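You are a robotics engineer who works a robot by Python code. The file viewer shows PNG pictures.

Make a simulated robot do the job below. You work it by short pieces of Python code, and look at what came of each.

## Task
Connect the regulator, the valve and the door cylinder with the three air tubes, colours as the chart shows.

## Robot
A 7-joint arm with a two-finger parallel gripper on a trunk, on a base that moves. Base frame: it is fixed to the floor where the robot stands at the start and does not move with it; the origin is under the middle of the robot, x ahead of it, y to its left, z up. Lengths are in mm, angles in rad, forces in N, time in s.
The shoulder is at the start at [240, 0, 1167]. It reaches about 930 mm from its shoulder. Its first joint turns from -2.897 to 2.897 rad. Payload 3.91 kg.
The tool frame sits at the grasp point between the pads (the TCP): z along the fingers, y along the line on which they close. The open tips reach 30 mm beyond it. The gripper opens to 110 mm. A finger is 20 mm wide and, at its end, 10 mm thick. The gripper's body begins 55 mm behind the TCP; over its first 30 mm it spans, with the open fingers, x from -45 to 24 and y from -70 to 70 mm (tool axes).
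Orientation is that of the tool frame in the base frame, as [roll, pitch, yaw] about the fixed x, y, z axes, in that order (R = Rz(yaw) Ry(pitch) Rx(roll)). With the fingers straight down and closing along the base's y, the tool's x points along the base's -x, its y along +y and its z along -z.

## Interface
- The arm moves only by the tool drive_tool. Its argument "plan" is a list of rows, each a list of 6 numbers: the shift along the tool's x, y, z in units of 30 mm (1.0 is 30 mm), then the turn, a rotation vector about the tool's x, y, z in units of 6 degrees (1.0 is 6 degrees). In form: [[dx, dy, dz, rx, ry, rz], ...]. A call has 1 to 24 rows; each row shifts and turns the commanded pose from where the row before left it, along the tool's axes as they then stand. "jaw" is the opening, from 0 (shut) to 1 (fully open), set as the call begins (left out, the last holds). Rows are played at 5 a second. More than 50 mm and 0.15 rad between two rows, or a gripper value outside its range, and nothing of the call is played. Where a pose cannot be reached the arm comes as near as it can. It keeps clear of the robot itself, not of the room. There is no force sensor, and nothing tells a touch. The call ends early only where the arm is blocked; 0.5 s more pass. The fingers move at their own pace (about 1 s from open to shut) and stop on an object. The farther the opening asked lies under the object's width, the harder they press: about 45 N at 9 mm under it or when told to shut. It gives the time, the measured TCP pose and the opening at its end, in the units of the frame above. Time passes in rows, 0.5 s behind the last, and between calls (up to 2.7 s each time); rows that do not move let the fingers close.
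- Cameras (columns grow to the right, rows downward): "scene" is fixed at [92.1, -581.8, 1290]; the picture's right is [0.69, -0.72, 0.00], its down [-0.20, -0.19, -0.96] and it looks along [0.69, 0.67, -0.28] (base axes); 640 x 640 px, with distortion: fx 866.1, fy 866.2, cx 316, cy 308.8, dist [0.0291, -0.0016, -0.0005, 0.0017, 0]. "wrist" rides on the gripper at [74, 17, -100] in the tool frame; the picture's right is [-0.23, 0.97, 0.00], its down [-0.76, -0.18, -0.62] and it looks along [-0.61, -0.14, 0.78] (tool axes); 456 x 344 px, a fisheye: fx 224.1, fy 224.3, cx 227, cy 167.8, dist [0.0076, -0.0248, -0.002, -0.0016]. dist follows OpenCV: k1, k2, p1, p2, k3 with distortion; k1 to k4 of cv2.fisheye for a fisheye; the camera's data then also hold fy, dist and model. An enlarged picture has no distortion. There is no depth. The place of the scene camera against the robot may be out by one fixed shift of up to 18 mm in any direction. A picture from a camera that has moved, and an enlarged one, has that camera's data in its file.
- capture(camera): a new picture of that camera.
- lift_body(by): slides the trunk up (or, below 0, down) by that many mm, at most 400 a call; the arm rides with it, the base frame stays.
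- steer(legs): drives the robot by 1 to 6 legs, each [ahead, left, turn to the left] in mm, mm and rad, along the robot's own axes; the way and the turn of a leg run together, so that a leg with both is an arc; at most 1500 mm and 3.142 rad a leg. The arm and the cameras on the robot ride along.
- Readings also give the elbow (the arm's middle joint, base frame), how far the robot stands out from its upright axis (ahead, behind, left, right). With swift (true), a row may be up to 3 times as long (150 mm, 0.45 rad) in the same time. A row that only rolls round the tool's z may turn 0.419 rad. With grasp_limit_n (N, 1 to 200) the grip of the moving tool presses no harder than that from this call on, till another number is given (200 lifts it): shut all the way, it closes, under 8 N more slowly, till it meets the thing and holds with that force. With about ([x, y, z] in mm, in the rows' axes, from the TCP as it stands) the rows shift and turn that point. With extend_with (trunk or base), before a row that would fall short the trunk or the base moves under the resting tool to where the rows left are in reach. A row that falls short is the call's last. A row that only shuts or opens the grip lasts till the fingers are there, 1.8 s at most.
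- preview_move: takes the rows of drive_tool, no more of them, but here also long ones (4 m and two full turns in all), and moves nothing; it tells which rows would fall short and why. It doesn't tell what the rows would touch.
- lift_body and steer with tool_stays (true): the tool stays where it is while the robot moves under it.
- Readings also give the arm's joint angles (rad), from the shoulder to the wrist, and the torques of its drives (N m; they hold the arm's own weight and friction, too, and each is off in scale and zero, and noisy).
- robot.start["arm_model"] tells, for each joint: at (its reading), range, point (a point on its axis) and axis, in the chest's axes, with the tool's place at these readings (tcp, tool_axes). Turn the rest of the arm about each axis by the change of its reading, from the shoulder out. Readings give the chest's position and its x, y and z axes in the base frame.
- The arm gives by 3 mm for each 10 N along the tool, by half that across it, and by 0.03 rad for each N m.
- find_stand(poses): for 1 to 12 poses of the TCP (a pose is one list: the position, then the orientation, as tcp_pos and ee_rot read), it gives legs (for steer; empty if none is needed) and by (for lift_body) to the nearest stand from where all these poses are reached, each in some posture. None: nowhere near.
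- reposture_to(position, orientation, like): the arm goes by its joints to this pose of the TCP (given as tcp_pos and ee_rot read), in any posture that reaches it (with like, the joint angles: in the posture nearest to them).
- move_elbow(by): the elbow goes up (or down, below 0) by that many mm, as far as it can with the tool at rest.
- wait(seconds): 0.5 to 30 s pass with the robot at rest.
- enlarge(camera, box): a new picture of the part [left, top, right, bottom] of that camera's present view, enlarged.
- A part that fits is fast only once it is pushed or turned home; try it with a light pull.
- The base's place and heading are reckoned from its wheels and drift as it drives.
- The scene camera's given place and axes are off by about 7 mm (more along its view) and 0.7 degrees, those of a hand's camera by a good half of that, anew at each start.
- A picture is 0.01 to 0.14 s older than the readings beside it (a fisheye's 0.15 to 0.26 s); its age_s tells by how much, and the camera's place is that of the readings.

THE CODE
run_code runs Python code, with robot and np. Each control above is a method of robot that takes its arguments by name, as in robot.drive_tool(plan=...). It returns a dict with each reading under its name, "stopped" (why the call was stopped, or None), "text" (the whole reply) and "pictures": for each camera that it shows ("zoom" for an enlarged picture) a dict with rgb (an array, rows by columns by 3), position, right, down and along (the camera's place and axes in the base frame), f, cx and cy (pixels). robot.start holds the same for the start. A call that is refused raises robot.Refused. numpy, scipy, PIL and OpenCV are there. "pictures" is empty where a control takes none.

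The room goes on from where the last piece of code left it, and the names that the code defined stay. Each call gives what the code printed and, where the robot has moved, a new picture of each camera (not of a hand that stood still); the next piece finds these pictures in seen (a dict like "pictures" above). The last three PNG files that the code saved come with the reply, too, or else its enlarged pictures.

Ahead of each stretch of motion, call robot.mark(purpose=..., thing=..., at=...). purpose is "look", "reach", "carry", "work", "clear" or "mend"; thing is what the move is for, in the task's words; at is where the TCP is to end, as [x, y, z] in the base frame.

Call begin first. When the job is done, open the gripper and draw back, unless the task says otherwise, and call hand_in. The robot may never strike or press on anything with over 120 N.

Request:
begin()

```text
The code runs in /workdir/runs/start0.
time_s: 0.0
tcp_pos: [534.8, -294.0, 1204.1]
ee_rot: [3.142, 0.001, 3.141]
gripper_width: 109.9
joint angles: [-0.218, 1.864, 1.126, 1.88, 1.138, 1.88, 1.346]
joint torques: [0.5, 14.61, -7.31, -3.66, -0.04, 0.01, -0.01]
elbow: [579.2, 44.4, 1285.3]
trunk travel left (down, up): [-682.0, 0.0]
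robot x, y, heading: [-2.9, -2.6, -0.001]
stands out: [647.0, 340.0, 340.0, 364.0]
chest position: [139.4, 0.2, 1166.9]
chest axes: [[1.0, 0.0, 0.0], [0.0, 1.0, 0.0], [0.0, 0.0, 1.0]]
at 0 s; pictures: scene, wrist
```

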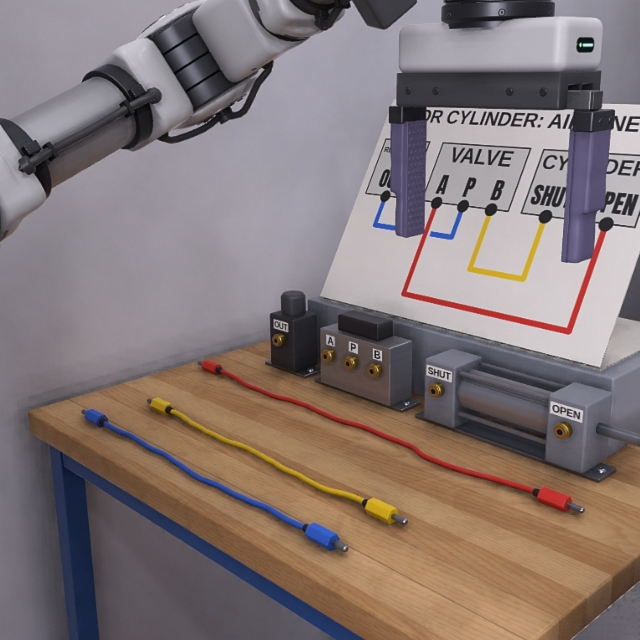

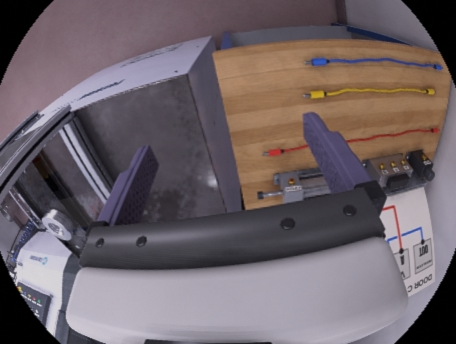

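```python
import numpy as np, cv2, json
from PIL import Image
s=robot.start
for k,v in s.items():
    if k not in('pictures','text'): print(k,v)
for c,p in s['pictures'].items():
    print(c,{k:v for k,v in p.items() if k!='rgb'})
r=robot.enlarge(camera='scene',box=[320,80,640,400])
print(r['text'])
print({k:v for k,v in r['pictures']['zoom'].items() if k!='rgb'}, r['pictures']['zoom']['rgb'].shape)
r=robot.enlarge(camera='scene',box=[250,270,430,450])
r=robot.enlarge(camera='scene',box=[410,330,640,560])
```

```text
stopped None
time_s 0.0
tcp_pos [534.8, -294.0, 1204.1]
ee_rot [3.142, 0.001, 3.141]
gripper_width 109.9
joint angles [-0.218, 1.864, 1.126, 1.88, 1.138, 1.88, 1.346]
joint torques [0.5, 14.61, -7.31, -3.66, -0.04, 0.01, -0.01]
elbow [579.2, 44.4, 1285.3]
trunk travel left (down, up) [-682.0, 0.0]
robot x, y, heading [-2.9, -2.6, -0.001]
stands out [647.0, 340.0, 340.0, 364.0]
chest position [139.4, 0.2, 1166.9]
chest axes [[1.0, 0.0, 0.0], [0.0, 1.0, 0.0], [0.0, 0.0, 1.0]]
arm_model {'at': [-0.21869, 1.86366, 1.12609, 1.8792, 1.13743, 1.88007, 1.34582], 'range': [[-2.86234, 2.86234], [-1.15192, 2.16421], [-2.56563, 2.56563], [0.03491, 2.56563], [-2.86234, 2.86234], [-2.00713, 2.00713], [-3.00197, 3.00197]], 'point': [[100.0, 0.0, 100.0], [100.0, 0.0, 0.0], [200.9, 22.4, 31.2], [439.1, 42.7, 118.5], [446.8, -67.0, 167.7], [394.8, -294.2, 242.3], [394.8, -294.3, 172.3]], 'axis': [[0.0, 0.0, -1.0], [0.2169, -0.9762, 0.0], [0.9346, 0.2077, 0.2887], [0.3477, -0.3633, -0.8643], [-0.2125, -0.9284, 0.3048], [0.9748, -0.2231, 0.0001], [0.0, -0.0005, -1.0]], 'slides': [False, False, False, False, False, False, False], 'tcp': [394.8, -294.3, 37.3], 'tool_axes': [[-1.0, 0.0, 0.0], [0.0, 1.0, -0.0005], [0.0, -0.0005, -1.0]]}
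scene {'position': array([  92.1, -581.8, 1290. ]), 'right': array([ 0.695, -0.719,  0.   ]), 'down': array([-0.1988, -0.1922, -0.961 ]), 'along': array([ 0.691 ,  0.6679, -0.2765]), 'f': 866.1, 'cx': 316.0, 'cy': 308.8, 'fy': 866.2, 'dist': array([ 0.0291, -0.0016, -0.0005,  0.0017,  0.    ]), 'model': 'radial', 'age_s': 0.077}
wrist {'position': array([ 462. , -278.1, 1304.3]), 'right': array([ 0.2282,  0.9736, -0.0025]), 'down': array([ 0.7612, -0.1769,  0.624 ]), 'along': array([ 0.607 , -0.1443, -0.7815]), 'f': 224.1, 'cx': 227.0, 'cy': 167.8, 'fy': 224.3, 'dist': array([ 0.0076, -0.0248, -0.002 , -0.0016]), 'model': 'fisheye', 'age_s': 0.23}
2.00 times; it has an f, cx and cy of its own
{'position': array([  92.1, -581.8, 1290. ]), 'right': array([ 0.695, -0.719,  0.   ]), 'down': array([-0.1988, -0.1922, -0.961 ]), 'along': array([ 0.691 ,  0.6679, -0.2765]), 'f': 1735.4, 'cx': -6.6, 'cy': 457.1, 'age_s': 0.077} (640, 640, 3)
at 0 s; pictures: 002_zoom.png, 003_zoom.png, 004_zoom.png
```

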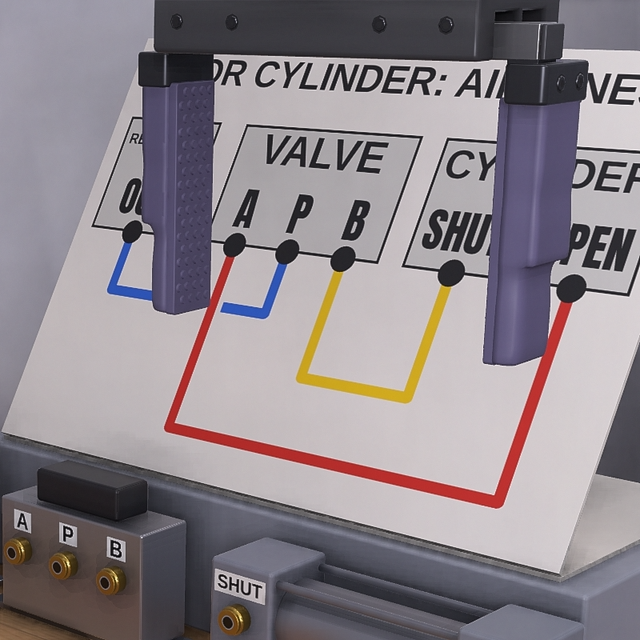

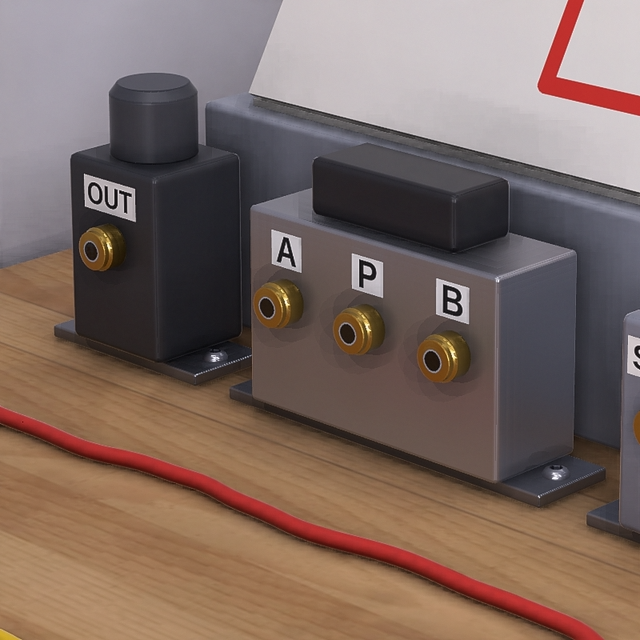

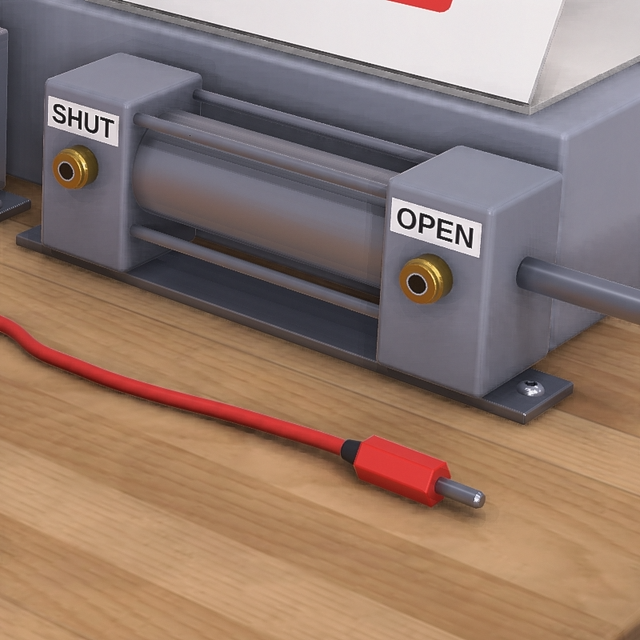

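```python
Z={}
Z['s1']=robot.enlarge(camera='scene',box=[70,340,240,510])['pictures']['zoom']
Z['s2']=robot.enlarge(camera='scene',box=[290,460,420,590])['pictures']['zoom']
Z['w1']=robot.enlarge(camera='wrist',box=[236,20,456,240])['pictures']['zoom']
for k in Z: print({kk:v for kk,v in Z[k].items() if kk!='rgb'}, Z[k]['rgb'].shape)
```

```text
{'position': array([  92.1, -581.8, 1290. ]), 'right': array([ 0.695, -0.719,  0.   ]), 'down': array([-0.1988, -0.1922, -0.961 ]), 'along': array([ 0.691 ,  0.6679, -0.2765]), 'f': 3263.8, 'cx': 926.1, 'cy': -117.5, 'age_s': 0.077} (640, 640, 3)
{'position': array([  92.1, -581.8, 1290. ]), 'right': array([ 0.695, -0.719,  0.   ]), 'down': array([-0.1988, -0.1922, -0.961 ]), 'along': array([ 0.691 ,  0.6679, -0.2765]), 'f': 4267.2, 'cx': 128.5, 'cy': -743.0, 'age_s': 0.077} (640, 640, 3)
{'position': array([ 462. , -278.1, 1304.3]), 'right': array([ 0.2282,  0.9736, -0.0025]), 'down': array([ 0.7612, -0.1769,  0.624 ]), 'along': array([ 0.607 , -0.1443, -0.7815]), 'f': 165.7, 'cx': 100.4, 'cy': 355.2, 'age_s': 0.23} (456, 456, 3)
at 0 s; pictures: 005_zoom.png, 006_zoom.png, 007_zoom.png
```

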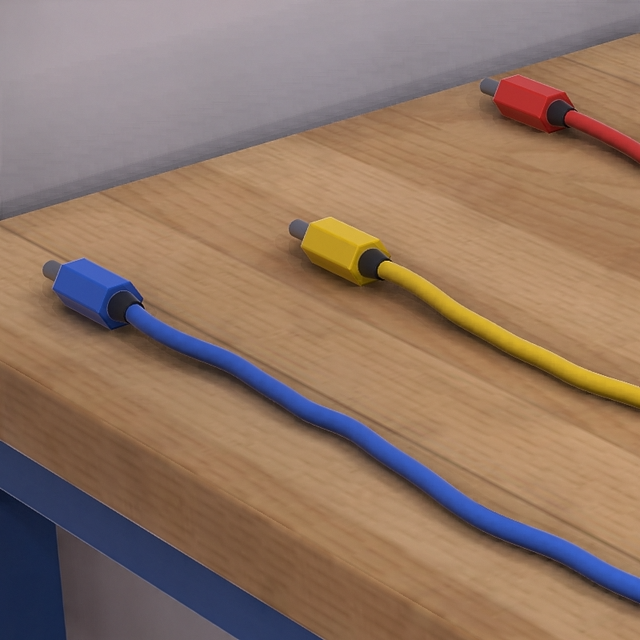

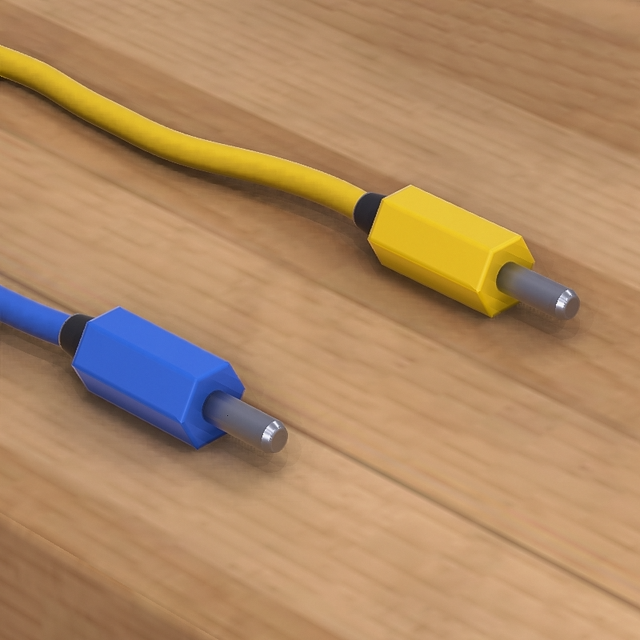

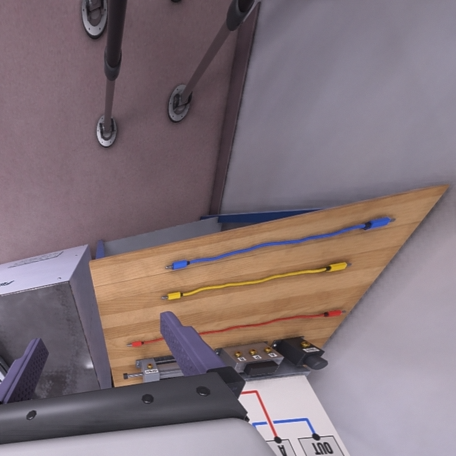

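```python
from scipy.spatial.transform import Rotation as Rot
from scipy.optimize import least_squares
def camR(p):
    R=np.array([p['right'],p['down'],p['along']],float).T
    u,_,vt=np.linalg.svd(R); return u@vt
def ray(p,uv):
    uv=np.array(uv,float).reshape(-1,1,2)
    K=np.array([[p['f'],0,p['cx']],[0,p.get('fy',p['f']),p['cy']],[0,0,1]])
    m=p.get('model')
    if m=='fisheye':
        x=(uv[0,0,0]-K[0,2])/K[0,0]; y=(uv[0,0,1]-K[1,2])/K[1,1]
        td=np.hypot(x,y); k=p['dist']; t=td
        for _ in range(20):
            f=t*(1+k[0]*t**2+k[1]*t**4+k[2]*t**6+k[3]*t**8)-td
            df=1+3*k[0]*t**2+5*k[1]*t**4+7*k[2]*t**6+9*k[3]*t**8
            t-=f/df
        d=np.array([np.sin(t)*x/max(td,1e-9),np.sin(t)*y/max(td,1e-9),np.cos(t)])
    elif m=='radial':
        n=cv2.undistortPoints(uv,K,np.array(p['dist']))[0,0]; d=np.array([n[0],n[1],1])
    else:
        d=np.array([(uv[0,0,0]-K[0,2])/K[0,0],(uv[0,0,1]-K[1,2])/K[1,1],1])
    d=camR(p)@d
    return np.array(p['position'],float),d/np.linalg.norm(d)
def proj(p,X):
    X=np.array(X,float); one=X.ndim==1; X=np.atleast_2d(X)
    c=(X-p['position'])@camR(p)
    m=p.get('model'); fy=p.get('fy',p['f'])
    if m=='fisheye':
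        r=np.hypot(c[:,0],c[:,1]); t=np.arctan2(r,c[:,2]); k=p['dist']
        td=t*(1+k[0]*t**2+k[1]*t**4+k[2]*t**6+k[3]*t**8)
        x=c[:,0]/np.maximum(r,1e-9)*td; y=c[:,1]/np.maximum(r,1e-9)*td
    else:
        x=c[:,0]/c[:,2]; y=c[:,1]/c[:,2]
        if m=='radial':
            k1,k2,p1,p2,k3=p['dist']; r2=x*x+y*y; s=1+k1*r2+k2*r2**2+k3*r2**3
            x,y=x*s+2*p1*x*y+p2*(r2+2*x*x), y*s+p1*(r2+2*y*y)+2*p2*x*y
    o=np.stack([x*p['f']+p['cx'],y*fy+p['cy']],1)
    return o[0] if one else o
def tri(rays):
    A=np.zeros((3,3));b=np.zeros(3)
    for o,d in rays:
        M=np.eye(3)-np.outer(d,d);A+=M;b+=M@o
    X=np.linalg.solve(A,b)
    return X,[np.linalg.norm(np.cross(X-o,d)) for o,d in rays]
def onz(p,uv,z):
    o,d=ray(p,uv); return o+d*(z-o[2])/d[2]
def onx(p,uv,x):
    o,d=ray(p,uv); return o+d*(x-o[0])/d[0]
np.set_printoptions(precision=2,suppress=True,linewidth=150)
S0=robot.start['pictures']['scene'];W0=robot.start['pictures']['wrist']
Z['w2']=robot.enlarge(camera='wrist',box=[292,40,362,110])['pictures']['zoom']
Z['w3']=robot.enlarge(camera='wrist',box=[250,135,330,215])['pictures']['zoom']
Z['w4']=robot.enlarge(camera='wrist',box=[360,120,445,205])['pictures']['zoom']
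for k in ['w2','w3','w4']: print({kk:v for kk,v in Z[k].items() if kk!='rgb'}, Z[k]['rgb'].shape)
for n,a,b in [('blueR',(321,535),(319,62)),('yelR',(381,511),(317,94)),('redR',(553,498),(275,153)),('blueL',(94,416),(438,67)),('yelL',(160,405),(431,92)),('redL',(210,367),(434,130))]:
    print(n,tri([ray(S0,a),ray(W0,b)]))
```

```text
{'position': array([ 462. , -278.1, 1304.3]), 'right': array([ 0.23,  0.97, -0.  ]), 'down': array([ 0.76, -0.18,  0.62]), 'along': array([ 0.61, -0.14, -0.78]), 'f': 915.7, 'cx': -280.0, 'cy': 699.9, 'age_s': 0.23} (456, 456, 3)
{'position': array([ 462. , -278.1, 1304.3]), 'right': array([ 0.23,  0.97, -0.  ]), 'down': array([ 0.76, -0.18,  0.62]), 'along': array([ 0.61, -0.14, -0.78]), 'f': 1139.1, 'cx': -117.6, 'cy': 186.8, 'age_s': 0.23} (456, 456, 3)
{'position': array([ 462. , -278.1, 1304.3]), 'right': array([ 0.23,  0.97, -0.  ]), 'down': array([ 0.76, -0.18,  0.62]), 'along': array([ 0.61, -0.14, -0.78]), 'f': 499.6, 'cx': -337.8, 'cy': 248.1, 'age_s': 0.23} (456, 456, 3)
blueR (array([ 569.64, -127.67,  899.09]), [np.float64(1.1828999385155232), np.float64(1.182899938515749)])
yelR (array([ 635.5 , -137.67,  899.6 ]), [np.float64(0.0398145973084087), np.float64(0.03981459730824554)])
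redR (array([ 756.49, -239.76,  904.22]), [np.float64(0.44549280065652436), np.float64(0.44549280065662633)])
blueL (array([583.55, 247.78, 891.76]), [np.float64(2.5923974991197), np.float64(2.592397499119834)])
yelL (array([656.88, 220.9 , 891.72]), [np.float64(2.315761535531947), np.float64(2.315761535532003)])
redL (array([778.55, 272.24, 894.43]), [np.float64(4.714986278684984), np.float64(4.714986278684871)])
at 0 s; pictures: 008_zoom.png, 009_zoom.png, 010_zoom.png
```

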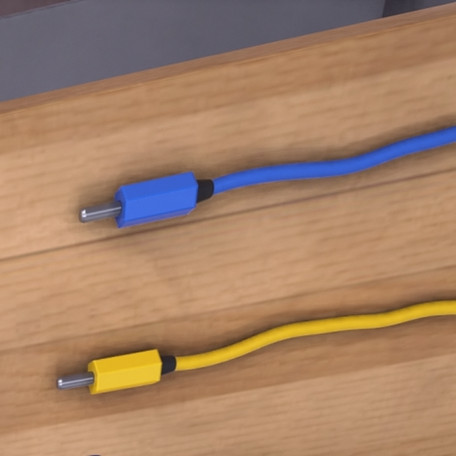

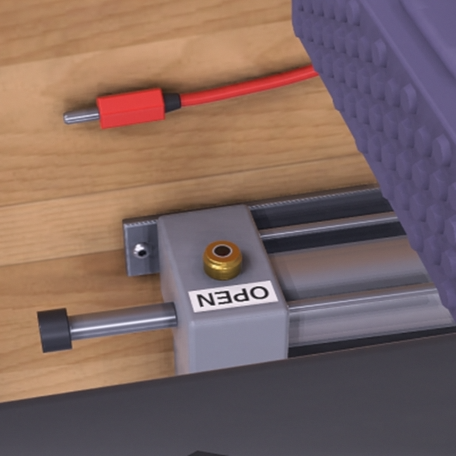

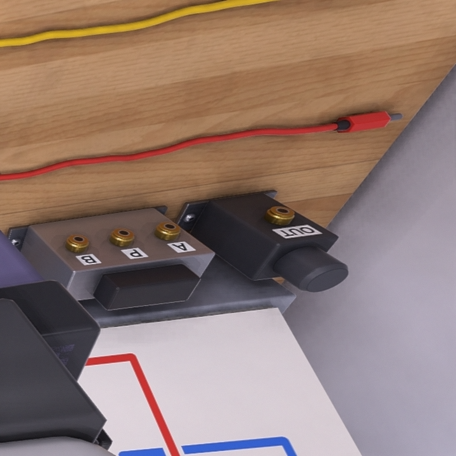

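```python
np.set_printoptions(precision=3,suppress=True,linewidth=150)
Z['p1']=robot.enlarge(camera='scene',box=[265,305,395,435])['pictures']['zoom']
Z['p2']=robot.enlarge(camera='scene',box=[385,345,495,455])['pictures']['zoom']
Z['p3']=robot.enlarge(camera='scene',box=[510,390,640,520])['pictures']['zoom']
```

```text
at 0 s; pictures: 011_zoom.png, 012_zoom.png, 013_zoom.png
```

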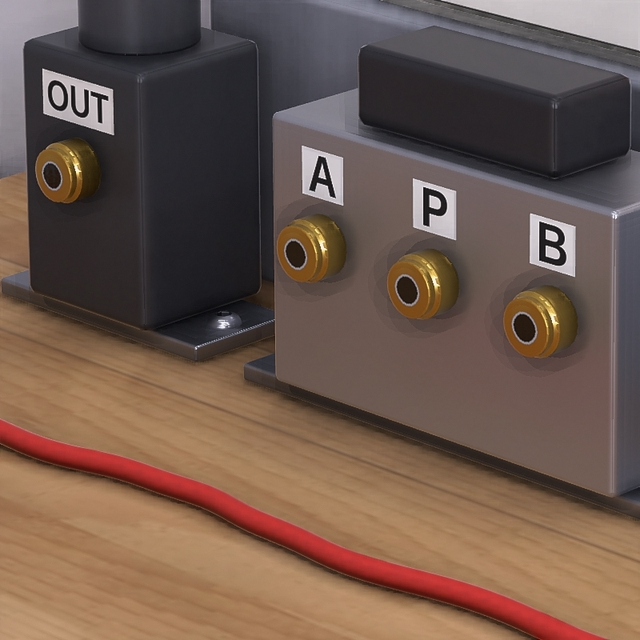

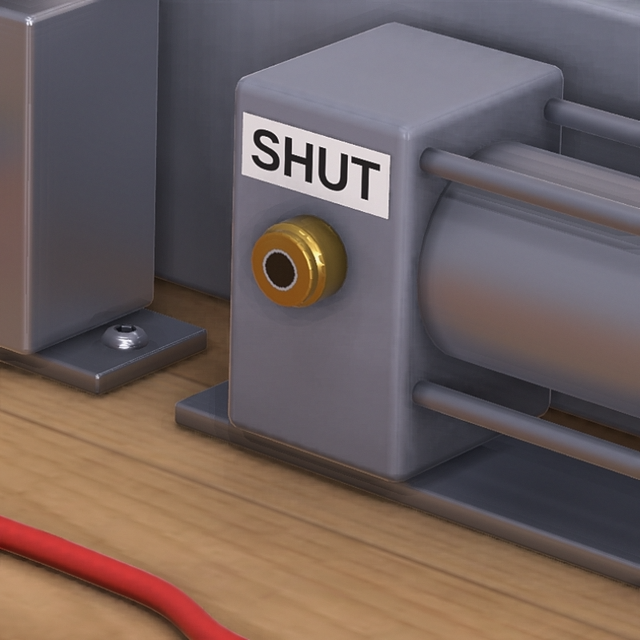

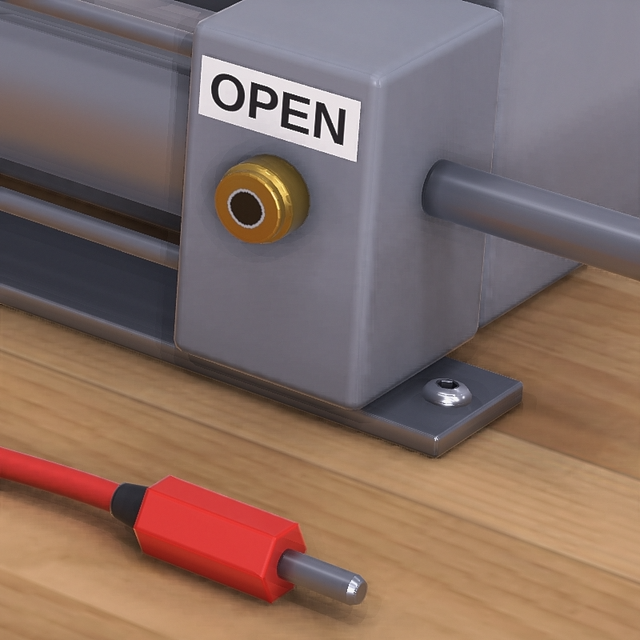

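```python
obs0={'OUT':[(Z['p1'],(51,175)),(Z['w4'],(280.5,210))],
'A':[(Z['p1'],(295.5,254)),(Z['w4'],(168,227))],
'P':[(Z['p1'],(407,289.5)),(Z['w4'],(123,233))],
'B':[(Z['p1'],(524,328)),(Z['w4'],(78,239))],
'OPEN':[(Z['p3'],(246,209)),(Z['w3'],(222,251))],
'redRtip':[(Z['p3'],(358,590)),(Z['w3'],(64,118.5))],
'blueRtip':[(Z['s2'],(277,438)),(Z['w2'],(80,215.5))],
'yelRtip':[(Z['s2'],(570,305)),(Z['w2'],(57,384))],
'screwR':[(Z['p3'],(448,384)),(Z['w3'],(141.5,253))],
'screwReg':[(Z['p1'],(225,315)),(Z['w4'],(190,217))],
}
P0={}
for k,v in obs0.items():
    X,e=tri([ray(p,uv) for p,uv in v]);P0[k]=X;print(k,X,np.round(e,2))
for x in [820,825,830]: print('SHUT',onx(Z['p2'],(279,269),x))
for z in [893,898]:
  print(z,[ (n,onz(Z[k],uv,z).round(1)) for n,k,uv in [('bRtip','s2',(277,438)),('bRfront','s2',(217,405)),('bRboot','s2',(66,330)),('yRtip','s2',(570,305)),('yRfront','s2',(510,276)),('yRboot','s2',(360,209)),('rRtip','p3',(358,590)),('rRfront','p3',(288,563)),('rRboot','p3',(117,500)),('bLtip','s1',(47,268)),('bLboot','s1',(132,314)),('yLtip','s1',(293,228)),('yLboot','s1',(382,267)),('rLtip','s1',(484,85)),('rLboot','s1',(568,117))]])
print('bench corners',onz(S0,(28,410),888),onz(S0,(270,341),888),onz(S0,(565,640),888),onz(S0,(640,574),888),onz(S0,(395,640),888))
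```

```text
OUT [826.884 197.893 938.18 ] [3.03 3.03]
A [823.26  106.048 939.826] [2.56 2.56]
P [820.435  66.991 941.134] [1.94 1.94]
B [818.02   28.208 941.929] [1.57 1.57]
OPEN [ 809.891 -213.084  943.396] [1.07 1.07]
redRtip [ 755.884 -268.513  903.097] [1.34 1.34]
blueRtip [ 568.978 -156.532  898.368] [0.53 0.53]
yelRtip [ 635.363 -166.499  900.204] [0.27 0.27]
screwR [ 839.945 -243.396  905.174] [1.65 1.65]
screwReg [852.502 160.72  902.303] [1.53 1.53]
SHUT [820.    -56.369 940.255]
SHUT [825.    -52.759 937.853]
SHUT [830.    -49.15  935.451]
893 [('bRtip', array([ 575.2, -150.3,  893. ])), ('bRfront', array([ 575.8, -135.7,  893. ])), ('bRboot', array([575.4, -99. , 893. ])), ('yRtip', array([ 645.2, -158.6,  893. ])), ('yRfront', array([ 645.7, -144.2,  893. ])), ('yRboot', array([ 645.5, -107.9,  893. ])), ('rRtip', array([ 774.9, -260.9,  893. ])), ('rRfront', array([ 775.2, -246.5,  893. ])), ('rRboot', array([ 774.8, -210.3,  893. ])), ('bLtip', array([581. , 272.1, 893. ])), ('bLboot', array([579.6, 222.3, 893. ])), ('yLtip', array([653.8, 244.3, 893. ])), ('yLboot', array([654.1, 197.6, 893. ])), ('rLtip', array([782.4, 308. , 893. ])), ('rLboot', array([781.9, 260.3, 893. ]))]
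898 [('bRtip', array([ 569.1, -155.7,  898. ])), ('bRfront', array([ 569.7, -141.3,  898. ])), ('bRboot', array([ 569.3, -105.1,  898. ])), ('yRtip', array([ 638.2, -164. ,  898. ])), ('yRfront', array([ 638.8, -149.7,  898. ])), ('yRboot', array([ 638.6, -113.9,  898. ])), ('rRtip', array([ 766.3, -264.9,  898. ])), ('rRfront', array([ 766.6, -250.7,  898. ])), ('rRboot', array([ 766.2, -215. ,  898. ])), ('bLtip', array([574.8, 261.3, 898. ])), ('bLboot', array([573.5, 212.2, 898. ])), ('yLtip', array([646.7, 233.9, 898. ])), ('yLboot', array([647. , 187.8, 898. ])), ('rLtip', array([773.7, 296.8, 898. ])), ('rLboot', array([773.2, 249.7, 898. ]))]
bench corners [544.268 332.884 888.   ] [924.669 318.08  888.   ] [ 601.973 -337.447  888.   ] [ 720.107 -339.453  888.   ] [ 516.487 -250.406  888.   ]
at 0 s; pictures: none, as the robot has not moved
```

```python
print('wall foot',onz(Z['w1'],(248,0),0),onz(Z['w1'],(207,212),0))
print('bench',[onz(Z['w1'],uv,890).round(0) for uv in [(450,184),(92,261),(113,385),(330,338)]])
Image.fromarray(W0['rgb']).resize((1368,1032),Image.LANCZOS).save('a.png')
z=robot.enlarge(camera='wrist',box=[60,20,260,220])['pictures']['zoom']
Image.fromarray(z['rgb']).resize((912,912),Image.LANCZOS).save('b.png')
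Image.fromarray(S0['rgb']).resize((1280,1280),Image.LANCZOS).save('c.png')
```

```text
wall foot [-43.07  399.558   0.   ] [556.72 348.16   0.  ]
bench [array([549., 328., 890.]), array([ 521., -312.,  890.]), array([ 933., -341.,  890.]), array([874., 318., 890.])]
at 0 s; pictures: a.png, b.png, c.png
```

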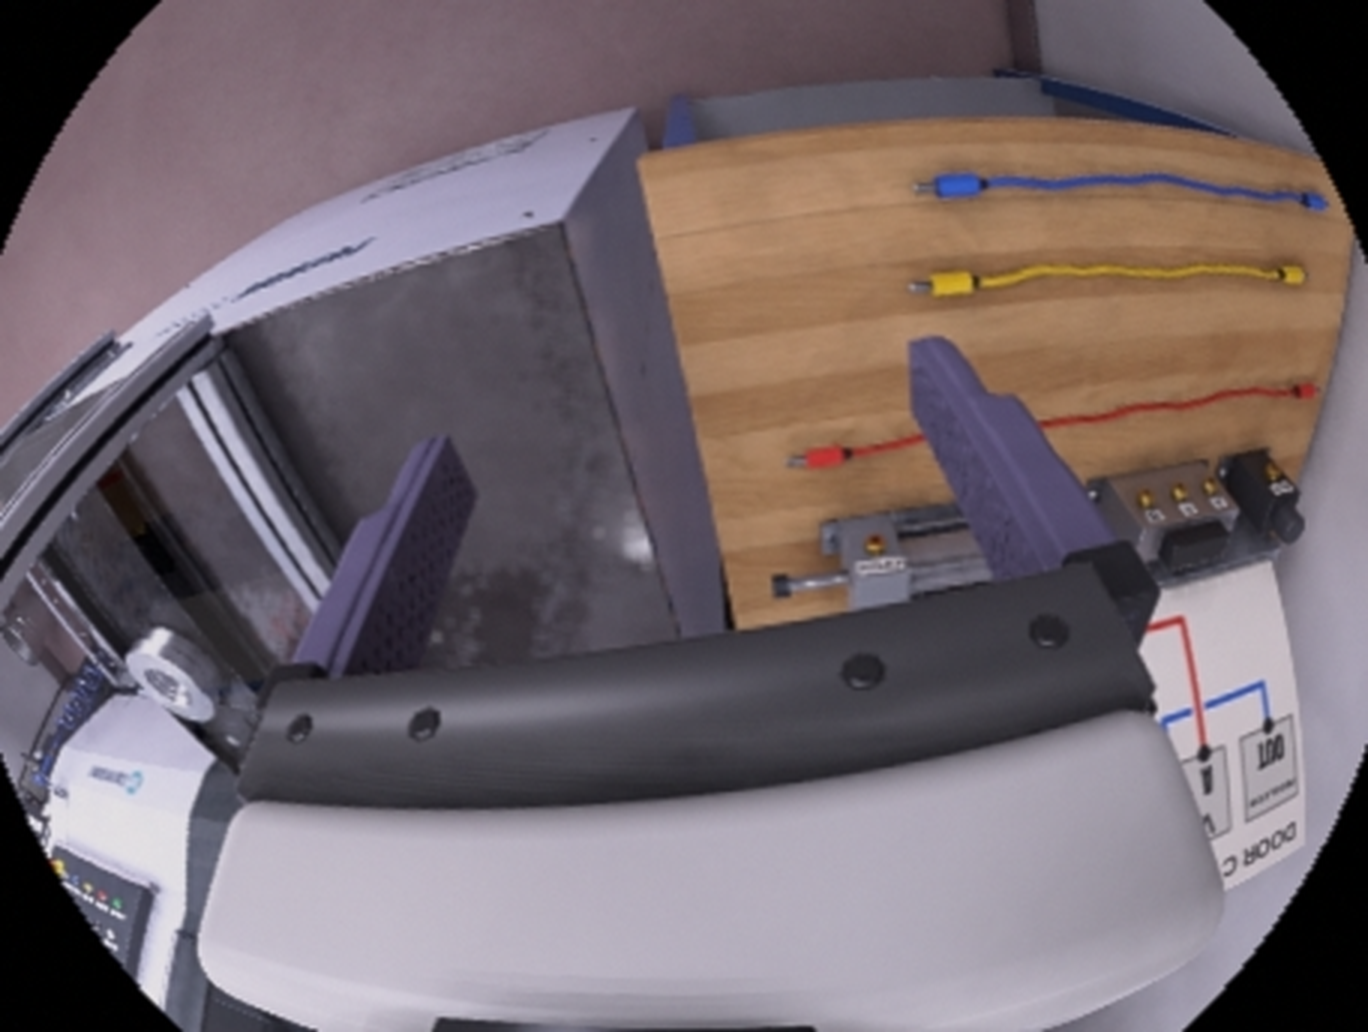

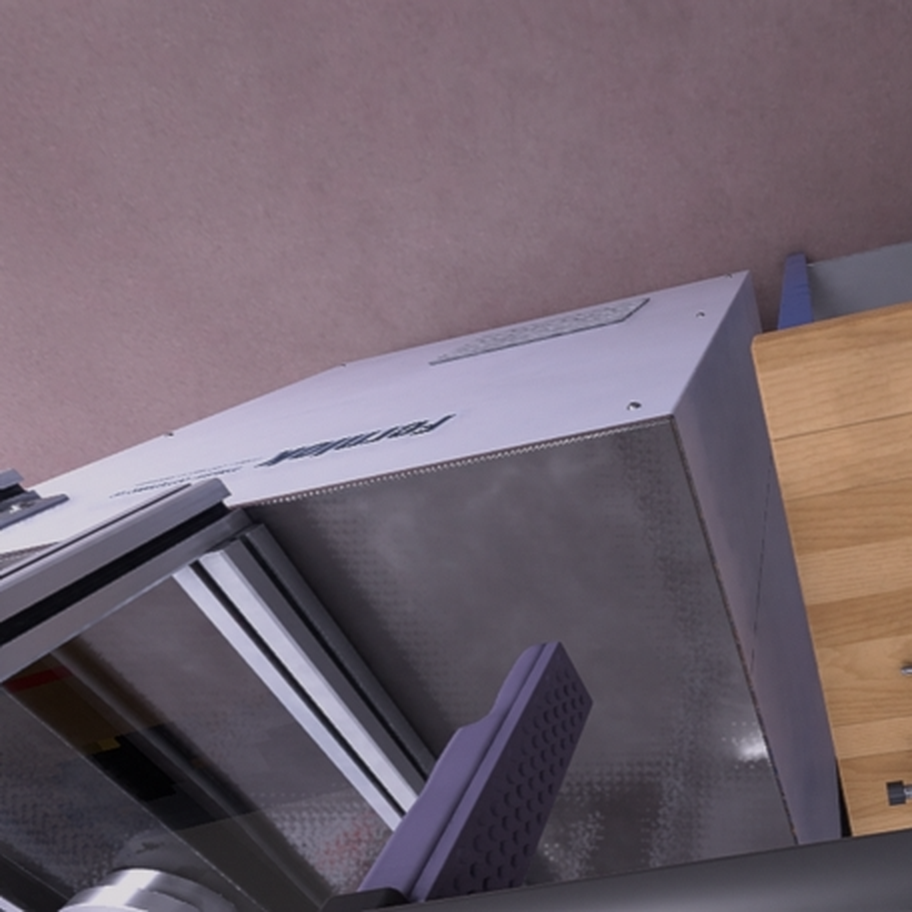

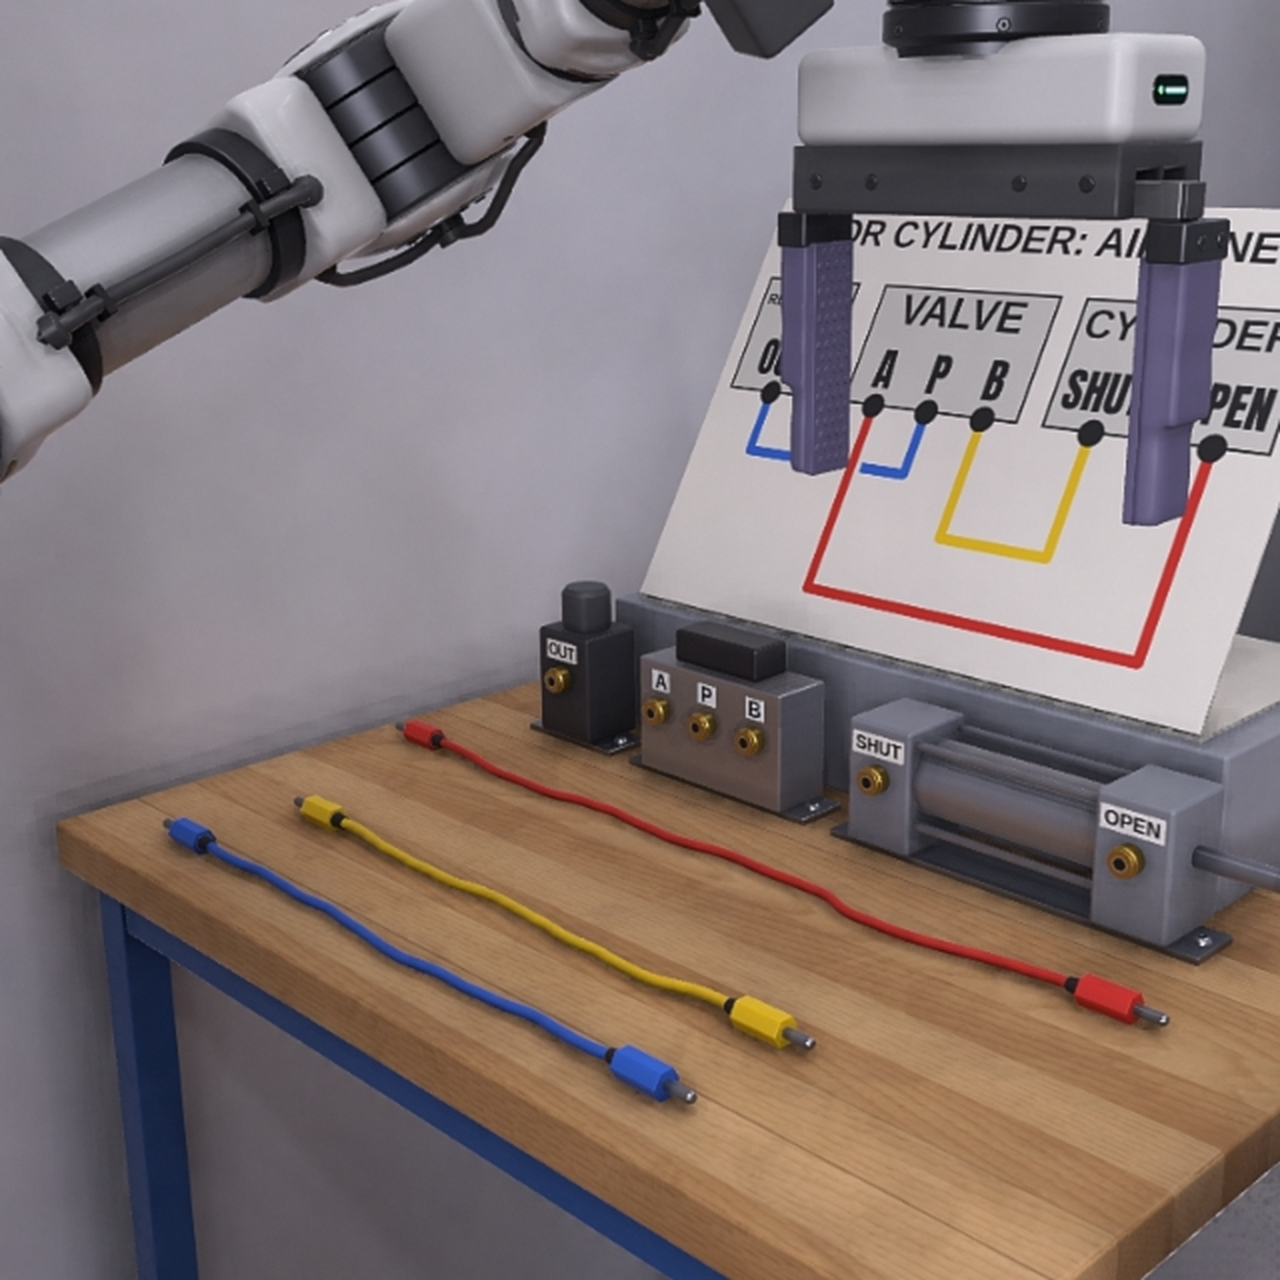

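```python
AM=robot.start['arm_model']; q0=np.array(AM['at']); RNG=np.array(AM['range'])
CH=np.array(robot.start['chest position'])
def fk(q,ch=None):
    ch=CH if ch is None else np.array(ch)
    R=np.eye(3);t=np.zeros(3);pts=[]
    for i in range(7):
        a=np.array(AM['axis'][i]);a=a/np.linalg.norm(a);p=np.array(AM['point'][i])
        pts.append(R@p+t+ch)
        Ri=Rot.from_rotvec(a*(q[i]-q0[i])).as_matrix()
        t=R@(p-Ri@p)+t;R=R@Ri
    return R@np.array(AM['tcp'])+t+ch, R@np.array(AM['tool_axes']).T, np.array(pts)
def Rrpy(r): return Rot.from_euler('xyz',r).as_matrix()
def Rdown(yaw): return Rrpy([np.pi,0,yaw])
def ik(p,R,qs,elb=None,w=0.02):
    def f(q):
        P,RR,pts=fk(q)
        r=[*(P-p),*(Rot.from_matrix(RR@R.T).as_rotvec()*300)]
        if elb is not None: r+=list(w*(pts[3]-elb))
        else: r+=list(0.5*(q-qs))
        return r
    s=least_squares(f,np.clip(qs,RNG[:,0]+.051,RNG[:,1]-.051),bounds=(RNG[:,0]+.05,RNG[:,1]-.05))
    P,RR,pts=fk(s.x)
    return s.x,np.linalg.norm(P-p),pts[3]
def rows_to(p0,R0,p1,R1,n):
    rows=[];rv=Rot.from_matrix(R0.T@R1).as_rotvec();R=R0.copy()
    for i in range(n):
        rows.append([*(R.T@(np.array(p1)-p0)/n/30),*(np.degrees(rv)/n/6)]);R=R@Rot.from_rotvec(rv/n).as_matrix()
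    return [list(map(float,r)) for r in rows]
p0=np.array(robot.start['tcp_pos']);R0=Rrpy(robot.start['ee_rot'])
r=robot.preview_move(plan=rows_to(p0,R0,[638,-135,1000],Rdown(np.pi/2-0.04),12))
print(r)
for nm,p,y in [('yR',[638,-135,925],np.pi/2),('SHUT',[790,-55,965],np.pi),('yL',[645,200,925],-np.pi/2),('B',[795,28,965],np.pi),('rR',[765,-235,925],np.pi/2),('OPEN',[785,-213,965],np.pi),('rL',[775,240,925],-np.pi/2),('bR',[570,-125,925],np.pi/2),('bL',[574,235,925],-np.pi/2),('OUT',[800,198,965],np.pi)]:
    b=np.arctan2(p[1],p[0]-240)
    for sgn in (1,-1):
        best=None
        for q7 in (-2,0,2):
            qs=np.array([-b-sgn*0.6,1.9,sgn*0.9,1.6,sgn*0.9,1.5,q7])
            e=np.array([240+300*np.cos(b+sgn*.6),300*np.sin(b+sgn*.6),1340])
            o=ik(np.array(p,float),Rdown(y),qs,e)
            if best is None or o[1]<best[1]-0.01: best=o
        print(nm,sgn,best[0].round(2),round(best[1],1),best[2].round(0))
```

```text
{'stopped': None, 'text': 'would fall short: row 11, 12 (row 11: joint 7 at its end (1 is at the shoulder); short by 24.0 mm and 0.14 rad; another posture of the arm reaches the last pose; with extend_with the robot looks for a place from which the rows are in reach)', 'would fall short': 'row 11, 12 (row 11: joint 7 at its end (1 is at the shoulder); short by 24.0 mm and 0.14 rad; another posture of the arm reaches the last pose; with extend_with the robot looks for a place from which the rows are in reach)', 'pictures': {}}
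yR 1 [-0.55  2.11  2.06  2.09  1.25  0.92 -2.87] 0.0 [ 526.  138. 1339.]
yR -1 [ 1.2   2.11 -2.06  2.09 -1.25  0.92 -0.93] 0.0 [ 383. -284. 1339.]
SHUT 1 [-0.53  2.11  2.18  1.6   0.95  1.04  2.42] 0.0 [ 530.  135. 1334.]
SHUT -1 [ 0.73  2.11 -2.18  1.6  -0.95  1.04 -2.62] 0.0 [ 497. -190. 1334.]
yL 1 [-1.26  2.11  2.11  1.98  1.18  0.92  1.14] 0.0 [ 364.  294. 1338.]
yL -1 [ 0.35  2.11 -2.11  1.98 -1.18  0.92  2.92] 0.0 [ 548.  -80. 1338.]
B 1 [-0.67  2.11  2.19  1.58  0.95  1.04  2.58] 0.0 [ 508.  176. 1333.]
B -1 [ 0.57  2.11 -2.19  1.58 -0.95  1.04 -2.48] 0.0 [ 524. -148. 1333.]
rR 1 [-0.11  2.04  2.29  1.49  0.93  0.99 -2.57] 0.0 [ 571.   11. 1310.]
rR -1 [ 0.96  2.04 -2.29  1.49 -0.93  0.99 -1.42] 0.0 [ 452. -255. 1311.]
OPEN 1 [-0.19  2.07  2.22  1.45  0.92  1.08  2.21] 0.0 [ 566.   33. 1320.]
OPEN -1 [ 0.94  2.06 -2.2   1.45 -0.93  1.09 -2.95] 0.0 [ 456. -247. 1317.]
rL 1 [-0.93  2.03  2.3   1.44  0.91  1.    1.44] 0.0 [ 459.  253. 1305.]
rL -1 [ 0.09  2.03 -2.3   1.44 -0.91  1.01  2.54] 0.0 [ 574.   -5. 1305.]
bR 1 [-0.66  2.11  1.98  2.28  1.31  0.92 -2.95] 8.2 [ 509.  167. 1341.]
bR -1 [ 1.36  2.11 -1.98  2.31 -1.38  0.93 -0.81] 0.0 [ 336. -302. 1341.]
bL 1 [-1.51  2.11  2.04  2.13  1.28  0.92  1.18] 0.0 [ 290.  314. 1339.]
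bL -1 [ 0.41  1.74 -1.77  2.16 -1.56  1.32 -2.95] 8.3 [ 579. -111. 1221.]
OUT 1 [-0.88  2.05  2.23  1.41  0.91  1.1   2.94] 0.0 [ 471.  235. 1315.]
OUT -1 [ 0.2   2.05 -2.23  1.41 -0.91  1.1  -2.27] 0.0 [ 567.  -38. 1315.]
at 0 s; pictures: scene, wrist
```

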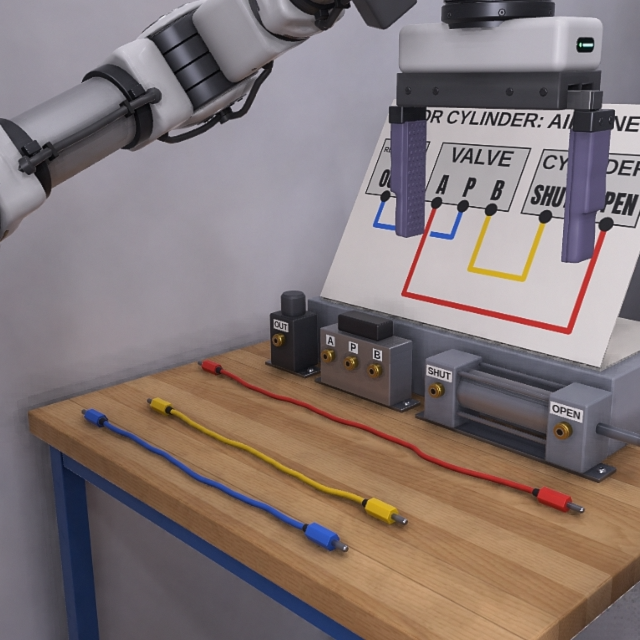

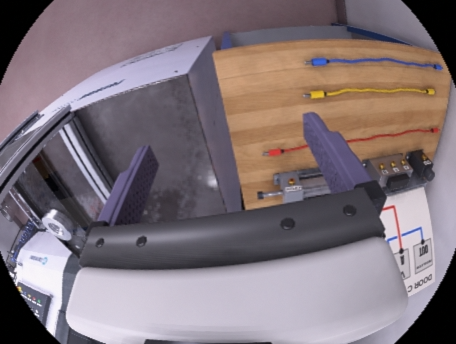

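```python
def path(qa,qb,n=11):
    pa=fk(qa)[0];pb=fk(qb)[0];u=(pb-pa)/np.linalg.norm(pb-pa)
    for s in np.linspace(0,1,n):
        q=qa+(qb-qa)*s;P,R,pts=fk(q);t=np.clip((P-pa)@u,0,np.linalg.norm(pb-pa))
        print(round(s,2),'tcp',P.round(0),'z',R[:,2].round(2),'elb',pts[3].round(0),'wr',pts[5].round(0),'dev',round(np.linalg.norm(P-pa-t*u)))
for zt in (1040,1150):
  for ez in (1330,1250,1170):
    p=np.array([638,-135,zt],float);b=np.arctan2(p[1],p[0]-240)
    qs=np.array([1.2,1.9,-1.7,2.0,1.7,-1.3,2.2])
    e=np.array([240+330*np.cos(b-.9),330*np.sin(b-.9),ez])
    q,err,el=ik(p,Rdown(np.pi/2-.045),qs,e)
    print(zt,ez,q.round(2),round(err,1),el.round(0))
    path(q0,q,7)
```

```text
1040 1330 [ 1.39  2.04 -1.64  2.07  1.97 -1.3   2.23] 0.0 [ 333. -309. 1329.]
0.0 tcp [ 534. -294. 1204.] z [ 0. -0. -1.] elb [ 578.   43. 1285.] wr [ 534. -294. 1409.] dev 0
0.17 tcp [ 348. -409. 1425.] z [-0.21 -0.79 -0.57] elb [ 571.  -38. 1308.] wr [ 390. -246. 1542.] dev 311
0.33 tcp [ 178. -241. 1668.] z [-0.72 -0.64  0.28] elb [ 547. -108. 1324.] wr [ 325. -110. 1610.] dev 587
0.5 tcp [ 246.   97. 1748.] z [-0.61  0.34  0.71] elb [ 512. -170. 1333.] wr [ 372.   28. 1602.] dev 729
0.67 tcp [ 529.  277. 1582.] z [0.17 0.94 0.28] elb [ 467. -225. 1336.] wr [ 495.   83. 1523.] dev 675
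0.83 tcp [ 732.  137. 1277.] z [ 0.58  0.58 -0.57] elb [ 408. -273. 1334.] wr [ 612.   19. 1395.] dev 373
1.0 tcp [ 638. -135. 1040.] z [-0. -0. -1.] elb [ 333. -309. 1329.] wr [ 638. -135. 1245.] dev 0
1040 1250 [ 1.39  1.81 -1.5   2.07  1.81 -1.52  2.3 ] 0.0 [ 338. -337. 1254.]
0.0 tcp [ 534. -294. 1204.] z [ 0. -0. -1.] elb [ 578.   43. 1285.] wr [ 534. -294. 1409.] dev 0
0.17 tcp [ 352. -415. 1415.] z [-0.26 -0.78 -0.56] elb [ 576.  -39. 1294.] wr [ 406. -254. 1530.] dev 303
0.33 tcp [ 204. -262. 1662.] z [-0.73 -0.6   0.32] elb [ 557. -113. 1297.] wr [ 354. -138. 1595.] dev 565
0.5 tcp [ 290.   48. 1753.] z [-0.53  0.34  0.78] elb [ 525. -181. 1295.] wr [ 398.  -21. 1593.] dev 691
0.67 tcp [ 561.  213. 1594.] z [0.27 0.9  0.34] elb [ 480. -243. 1286.] wr [ 506.   28. 1524.] dev 635
0.83 tcp [ 737.   96. 1287.] z [ 0.62  0.56 -0.55] elb [ 418. -297. 1272.] wr [ 609.  -18. 1400.] dev 353
1.0 tcp [ 638. -135. 1040.] z [-0. -0. -1.] elb [ 338. -337. 1254.] wr [ 638. -135. 1245.] dev 0
1040 1170 [ 1.35  1.55 -1.35  2.07  1.66 -1.78  2.35] 0.0 [ 353. -343. 1168.]
0.0 tcp [ 534. -294. 1204.] z [ 0. -0. -1.] elb [ 578.   43. 1285.] wr [ 534. -294. 1409.] dev 0
0.17 tcp [ 359. -421. 1404.] z [-0.32 -0.78 -0.54] elb [ 581.  -37. 1279.] wr [ 424. -261. 1516.] dev 294
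0.33 tcp [ 238. -284. 1654.] z [-0.72 -0.58  0.38] elb [ 568. -114. 1268.] wr [ 385. -165. 1576.] dev 539
0.5 tcp [ 343.   -4. 1750.] z [-0.41  0.32  0.85] elb [ 539. -185. 1251.] wr [ 428.  -70. 1575.] dev 647
0.67 tcp [ 600.  143. 1593.] z [0.39 0.84 0.39] elb [ 494. -250. 1228.] wr [ 521.  -28. 1513.] dev 587
0.83 tcp [ 742.   52. 1286.] z [ 0.66  0.53 -0.54] elb [ 432. -304. 1200.] wr [ 608.  -57. 1396.] dev 326
1.0 tcp [ 638. -135. 1040.] z [-0. -0. -1.] elb [ 353. -343. 1168.] wr [ 638. -135. 1245.] dev 0
1150 1330 [ 1.41  2.   -1.33  1.96  2.05 -1.61  2.22] 0.0 [ 326. -315. 1323.]
0.0 tcp [ 534. -294. 1204.] z [ 0. -0. -1.] elb [ 578.   43. 1285.] wr [ 534. -294. 1409.] dev 0
0.17 tcp [ 357. -427. 1417.] z [-0.22 -0.8  -0.56] elb [ 572.  -40. 1304.] wr [ 401. -263. 1532.] dev 308
0.33 tcp [ 190. -285. 1673.] z [-0.7  -0.64  0.32] elb [ 548. -114. 1318.] wr [ 333. -154. 1606.] dev 581
0.5 tcp [ 247.   35. 1778.] z [-0.55  0.33  0.76] elb [ 510. -179. 1326.] wr [ 360.  -33. 1621.] dev 721
0.67 tcp [ 511.  217. 1643.] z [0.24 0.92 0.32] elb [ 462. -234. 1329.] wr [ 463.   29. 1577.] dev 619
0.83 tcp [ 706.  106. 1367.] z [ 0.62  0.55 -0.56] elb [ 401. -281. 1328.] wr [ 580.   -8. 1482.] dev 331
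1.0 tcp [ 638. -135. 1150.] z [-0. -0. -1.] elb [ 326. -315. 1323.] wr [ 638. -135. 1355.] dev 0
1150 1250 [ 1.34  1.78 -1.2   1.96  1.91 -1.83  2.32] 0.0 [ 353. -332. 1253.]
0.0 tcp [ 534. -294. 1204.] z [ 0. -0. -1.] elb [ 578.   43. 1285.] wr [ 534. -294. 1409.] dev 0
0.17 tcp [ 366. -432. 1407.] z [-0.26 -0.8  -0.55] elb [ 577.  -37. 1291.] wr [ 419. -268. 1520.] dev 297
0.33 tcp [ 223. -306. 1664.] z [-0.69 -0.63  0.36] elb [ 560. -111. 1293.] wr [ 364. -177. 1590.] dev 556
0.5 tcp [ 292.  -14. 1777.] z [-0.47  0.3   0.83] elb [ 529. -179. 1290.] wr [ 389.  -76. 1607.] dev 682
0.67 tcp [ 538.  159. 1647.] z [0.3  0.88 0.37] elb [ 484. -240. 1282.] wr [ 477.  -21. 1570.] dev 585
0.83 tcp [ 707.   73. 1371.] z [ 0.63  0.56 -0.54] elb [ 426. -292. 1269.] wr [ 579.  -42. 1481.] dev 311
1.0 tcp [ 638. -135. 1150.] z [-0. -0. -1.] elb [ 353. -332. 1253.] wr [ 638. -135. 1355.] dev 0
1150 1170 [ 1.28  1.65 -1.12  1.96  1.83 -1.96  2.36] 0.0 [ 372. -333. 1211.]
0.0 tcp [ 534. -294. 1204.] z [ 0. -0. -1.] elb [ 578.   43. 1285.] wr [ 534. -294. 1409.] dev 0
0.17 tcp [ 373. -434. 1401.] z [-0.28 -0.79 -0.54] elb [ 580.  -35. 1283.] wr [ 430. -271. 1512.] dev 291
0.33 tcp [ 244. -318. 1658.] z [-0.67 -0.63  0.39] elb [ 566. -108. 1278.] wr [ 382. -190. 1578.] dev 539
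0.5 tcp [ 321.  -42. 1773.] z [-0.42  0.28  0.86] elb [ 539. -176. 1268.] wr [ 406. -100. 1596.] dev 658
0.67 tcp [ 556.  125. 1644.] z [0.34 0.85 0.4 ] elb [ 498. -238. 1253.] wr [ 486.  -49. 1562.] dev 564
0.83 tcp [ 708.   54. 1368.] z [ 0.63  0.56 -0.53] elb [ 442. -292. 1234.] wr [ 579.  -62. 1478.] dev 297
1.0 tcp [ 638. -135. 1150.] z [ 0.  0. -1.] elb [ 372. -333. 1211.] wr [ 638. -135. 1355.] dev 0
at 0 s; pictures: none, as the robot has not moved
```

```python
f=onz(W0,(637/3,110/3),0);print('machine foot',f)
t=onx(W0,(565/3,220/3),f[0]);print('machine top corner',t)
print('guard foot',onz(W0,(225/3,335/3),t[2]),onz(W0,(335/3,560/3),t[2]))
print('knob top',tri([ray(S0,(587/2,589/2)),ray(Z['w4'],(325,276))]))
print('chart foot',tri([ray(S0,(641/2,595/2)),ray(Z['w4'],(277,308))]))
# postures with the base 150 to the right, camera on the spigot's side, hand leaning 12 deg
def Rgrip(h,tilt=np.radians(12)):
    # h: heading of the spigot; tool x points along it, fingers lean forward by tilt
    return Rdown(h)@Rot.from_rotvec([0,tilt,0]).as_matrix()
print(Rgrip(0))
CHs=CH.copy();CH=CHs+[0,-150,0]
for nm,p,h in [('yR',[638,-135,925],-93),('SHUT',[790,-55,965],-3),('yL',[645,200,925],87),('B',[795,28,965],-3),('rR',[765,-235,925],-93),('OPEN',[785,-213,965],-3),('rL',[775,240,925],87),('bR',[570,-125,925],-93),('bL',[574,235,925],87),('OUT',[800,198,965],-3)]:
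    b=np.arctan2(p[1]+150,p[0]-240)
    for ez in (1300,1167):
        qs=np.array([-b-0.6,1.9,1.6,1.6,1.2,1.3,0])
        e=np.array([240+340*np.cos(b+.7),-150+340*np.sin(b+.7),ez])
        o=ik(np.array(p,float),Rgrip(np.radians(h)),qs,e)
        print(nm,o[0].round(2),round(o[1],1),o[2].round(0))
CH=CHs
```

```text
machine foot [ 554.945 -386.447    0.   ]
machine top corner [ 554.945 -381.433  855.386]
guard foot [ 546.884 -694.154  855.386] [ 802.711 -721.01   855.386]
knob top (array([851.762, 190.364, 997.036]), [np.float64(2.010840636118798), np.float64(2.010840636118814)])
chart foot (array([906.04 , 193.415, 981.885]), [np.float64(2.2965501318367014), np.float64(2.2965501318365464)])
[[ 0.978  0.     0.208]
 [ 0.    -1.    -0.   ]
 [ 0.208  0.    -0.978]]
yR [-1.04  2.11  2.05  2.14  1.08  0.77  0.89] 0.0 [ 427.  108. 1338.]
yR [-1.2   1.65  1.73  2.14  1.45  1.23  0.72] 0.1 [ 403.  172. 1191.]
SHUT [-0.98  1.99  1.96  1.74  1.32  0.98 -0.61] 0.0 [ 454.  109. 1300.]
SHUT [-1.06  1.57  1.58  1.74  1.7   1.4  -0.64] 0.0 [ 446.  147. 1167.]
yL [-1.43  1.95  2.02  1.78  1.48  1.11 -1.8 ] 0.0 [ 320.  182. 1286.]
yL [-1.54  1.59  1.69  1.78  1.79  1.49 -1.78] 0.0 [ 287.  209. 1168.]
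B [-1.07  1.97  1.98  1.64  1.25  0.97 -0.39] 0.0 [ 429.  131. 1294.]
B [-1.16  1.57  1.58  1.64  1.66  1.38 -0.44] 0.0 [ 417.  165. 1167.]
rR [-0.62  1.99  2.11  1.69  0.96  0.9   0.9 ] 0.0 [ 531.   21. 1297.]
rR [-0.76  1.6   1.7   1.69  1.42  1.28  0.73] 0.0 [ 525.   72. 1173.]
OPEN [-0.69  1.98  1.94  1.79  1.4   1.03 -0.97] 0.0 [ 518.   39. 1300.]
OPEN [-0.77  1.57  1.58  1.79  1.74  1.45 -0.97] 0.0 [ 522.   76. 1167.]
rL [-1.08  1.82  2.09  1.18  1.34  1.2  -1.55] 0.1 [ 433.  148. 1238.]
rL [-1.17  1.56  1.66  1.18  1.76  1.47 -1.55] 0.0 [ 414.  167. 1158.]
bR [-1.22  2.11  1.99  2.35  1.23  0.76  0.78] 0.1 [ 379.  135. 1341.]
bR [-1.35  1.69  1.76  2.35  1.48  1.19  0.67] 0.1 [ 351.  192. 1204.]
bL [-1.63  1.98  2.01  1.89  1.52  1.07 -1.73] 0.0 [ 252.  188. 1295.]
bL [-1.74  1.59  1.69  1.89  1.8   1.47 -1.69] 0.0 [ 213.  211. 1171.]
OUT [-1.14  1.89  2.05  1.25  1.07  1.04  0.11] 0.0 [ 413.  152. 1264.]
OUT [-1.22  1.57  1.57  1.25  1.56  1.36  0.02] 0.0 [ 397.  176. 1167.]
at 0 s; pictures: none, as the robot has not moved
```

```python
robot.mark(purpose='reach',thing='yellow air tube (stand clear of the wall first)',at=[535,-444,1204])
r=robot.steer(legs=[[0,-150,0]])
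print(r['text']); LAST=r
```

```text
time_s: 2.1
tcp_pos: [533.8, -447.7, 1204.4]
ee_rot: [-3.141, 0.0, 3.138]
gripper_width: 109.9
joint angles: [-0.218, 1.864, 1.126, 1.88, 1.138, 1.88, 1.346]
joint torques: [0.85, 14.38, -7.44, -3.74, -0.03, 0.02, 0.0]
elbow: [582.1, -111.5, 1286.8]
trunk travel left (down, up): [-682.0, 0.0]
robot x, y, heading: [-2.2, -150.1, -0.005]
stands out: [647.0, 340.0, 340.0, 365.0]
chest position: [139.4, -151.4, 1167.1]
chest axes: [[1.0, -0.0042, 0.0], [0.0042, 1.0, 0.0004], [0.0, -0.0004, 1.0]]
at 2 s; pictures: scene, wrist
```

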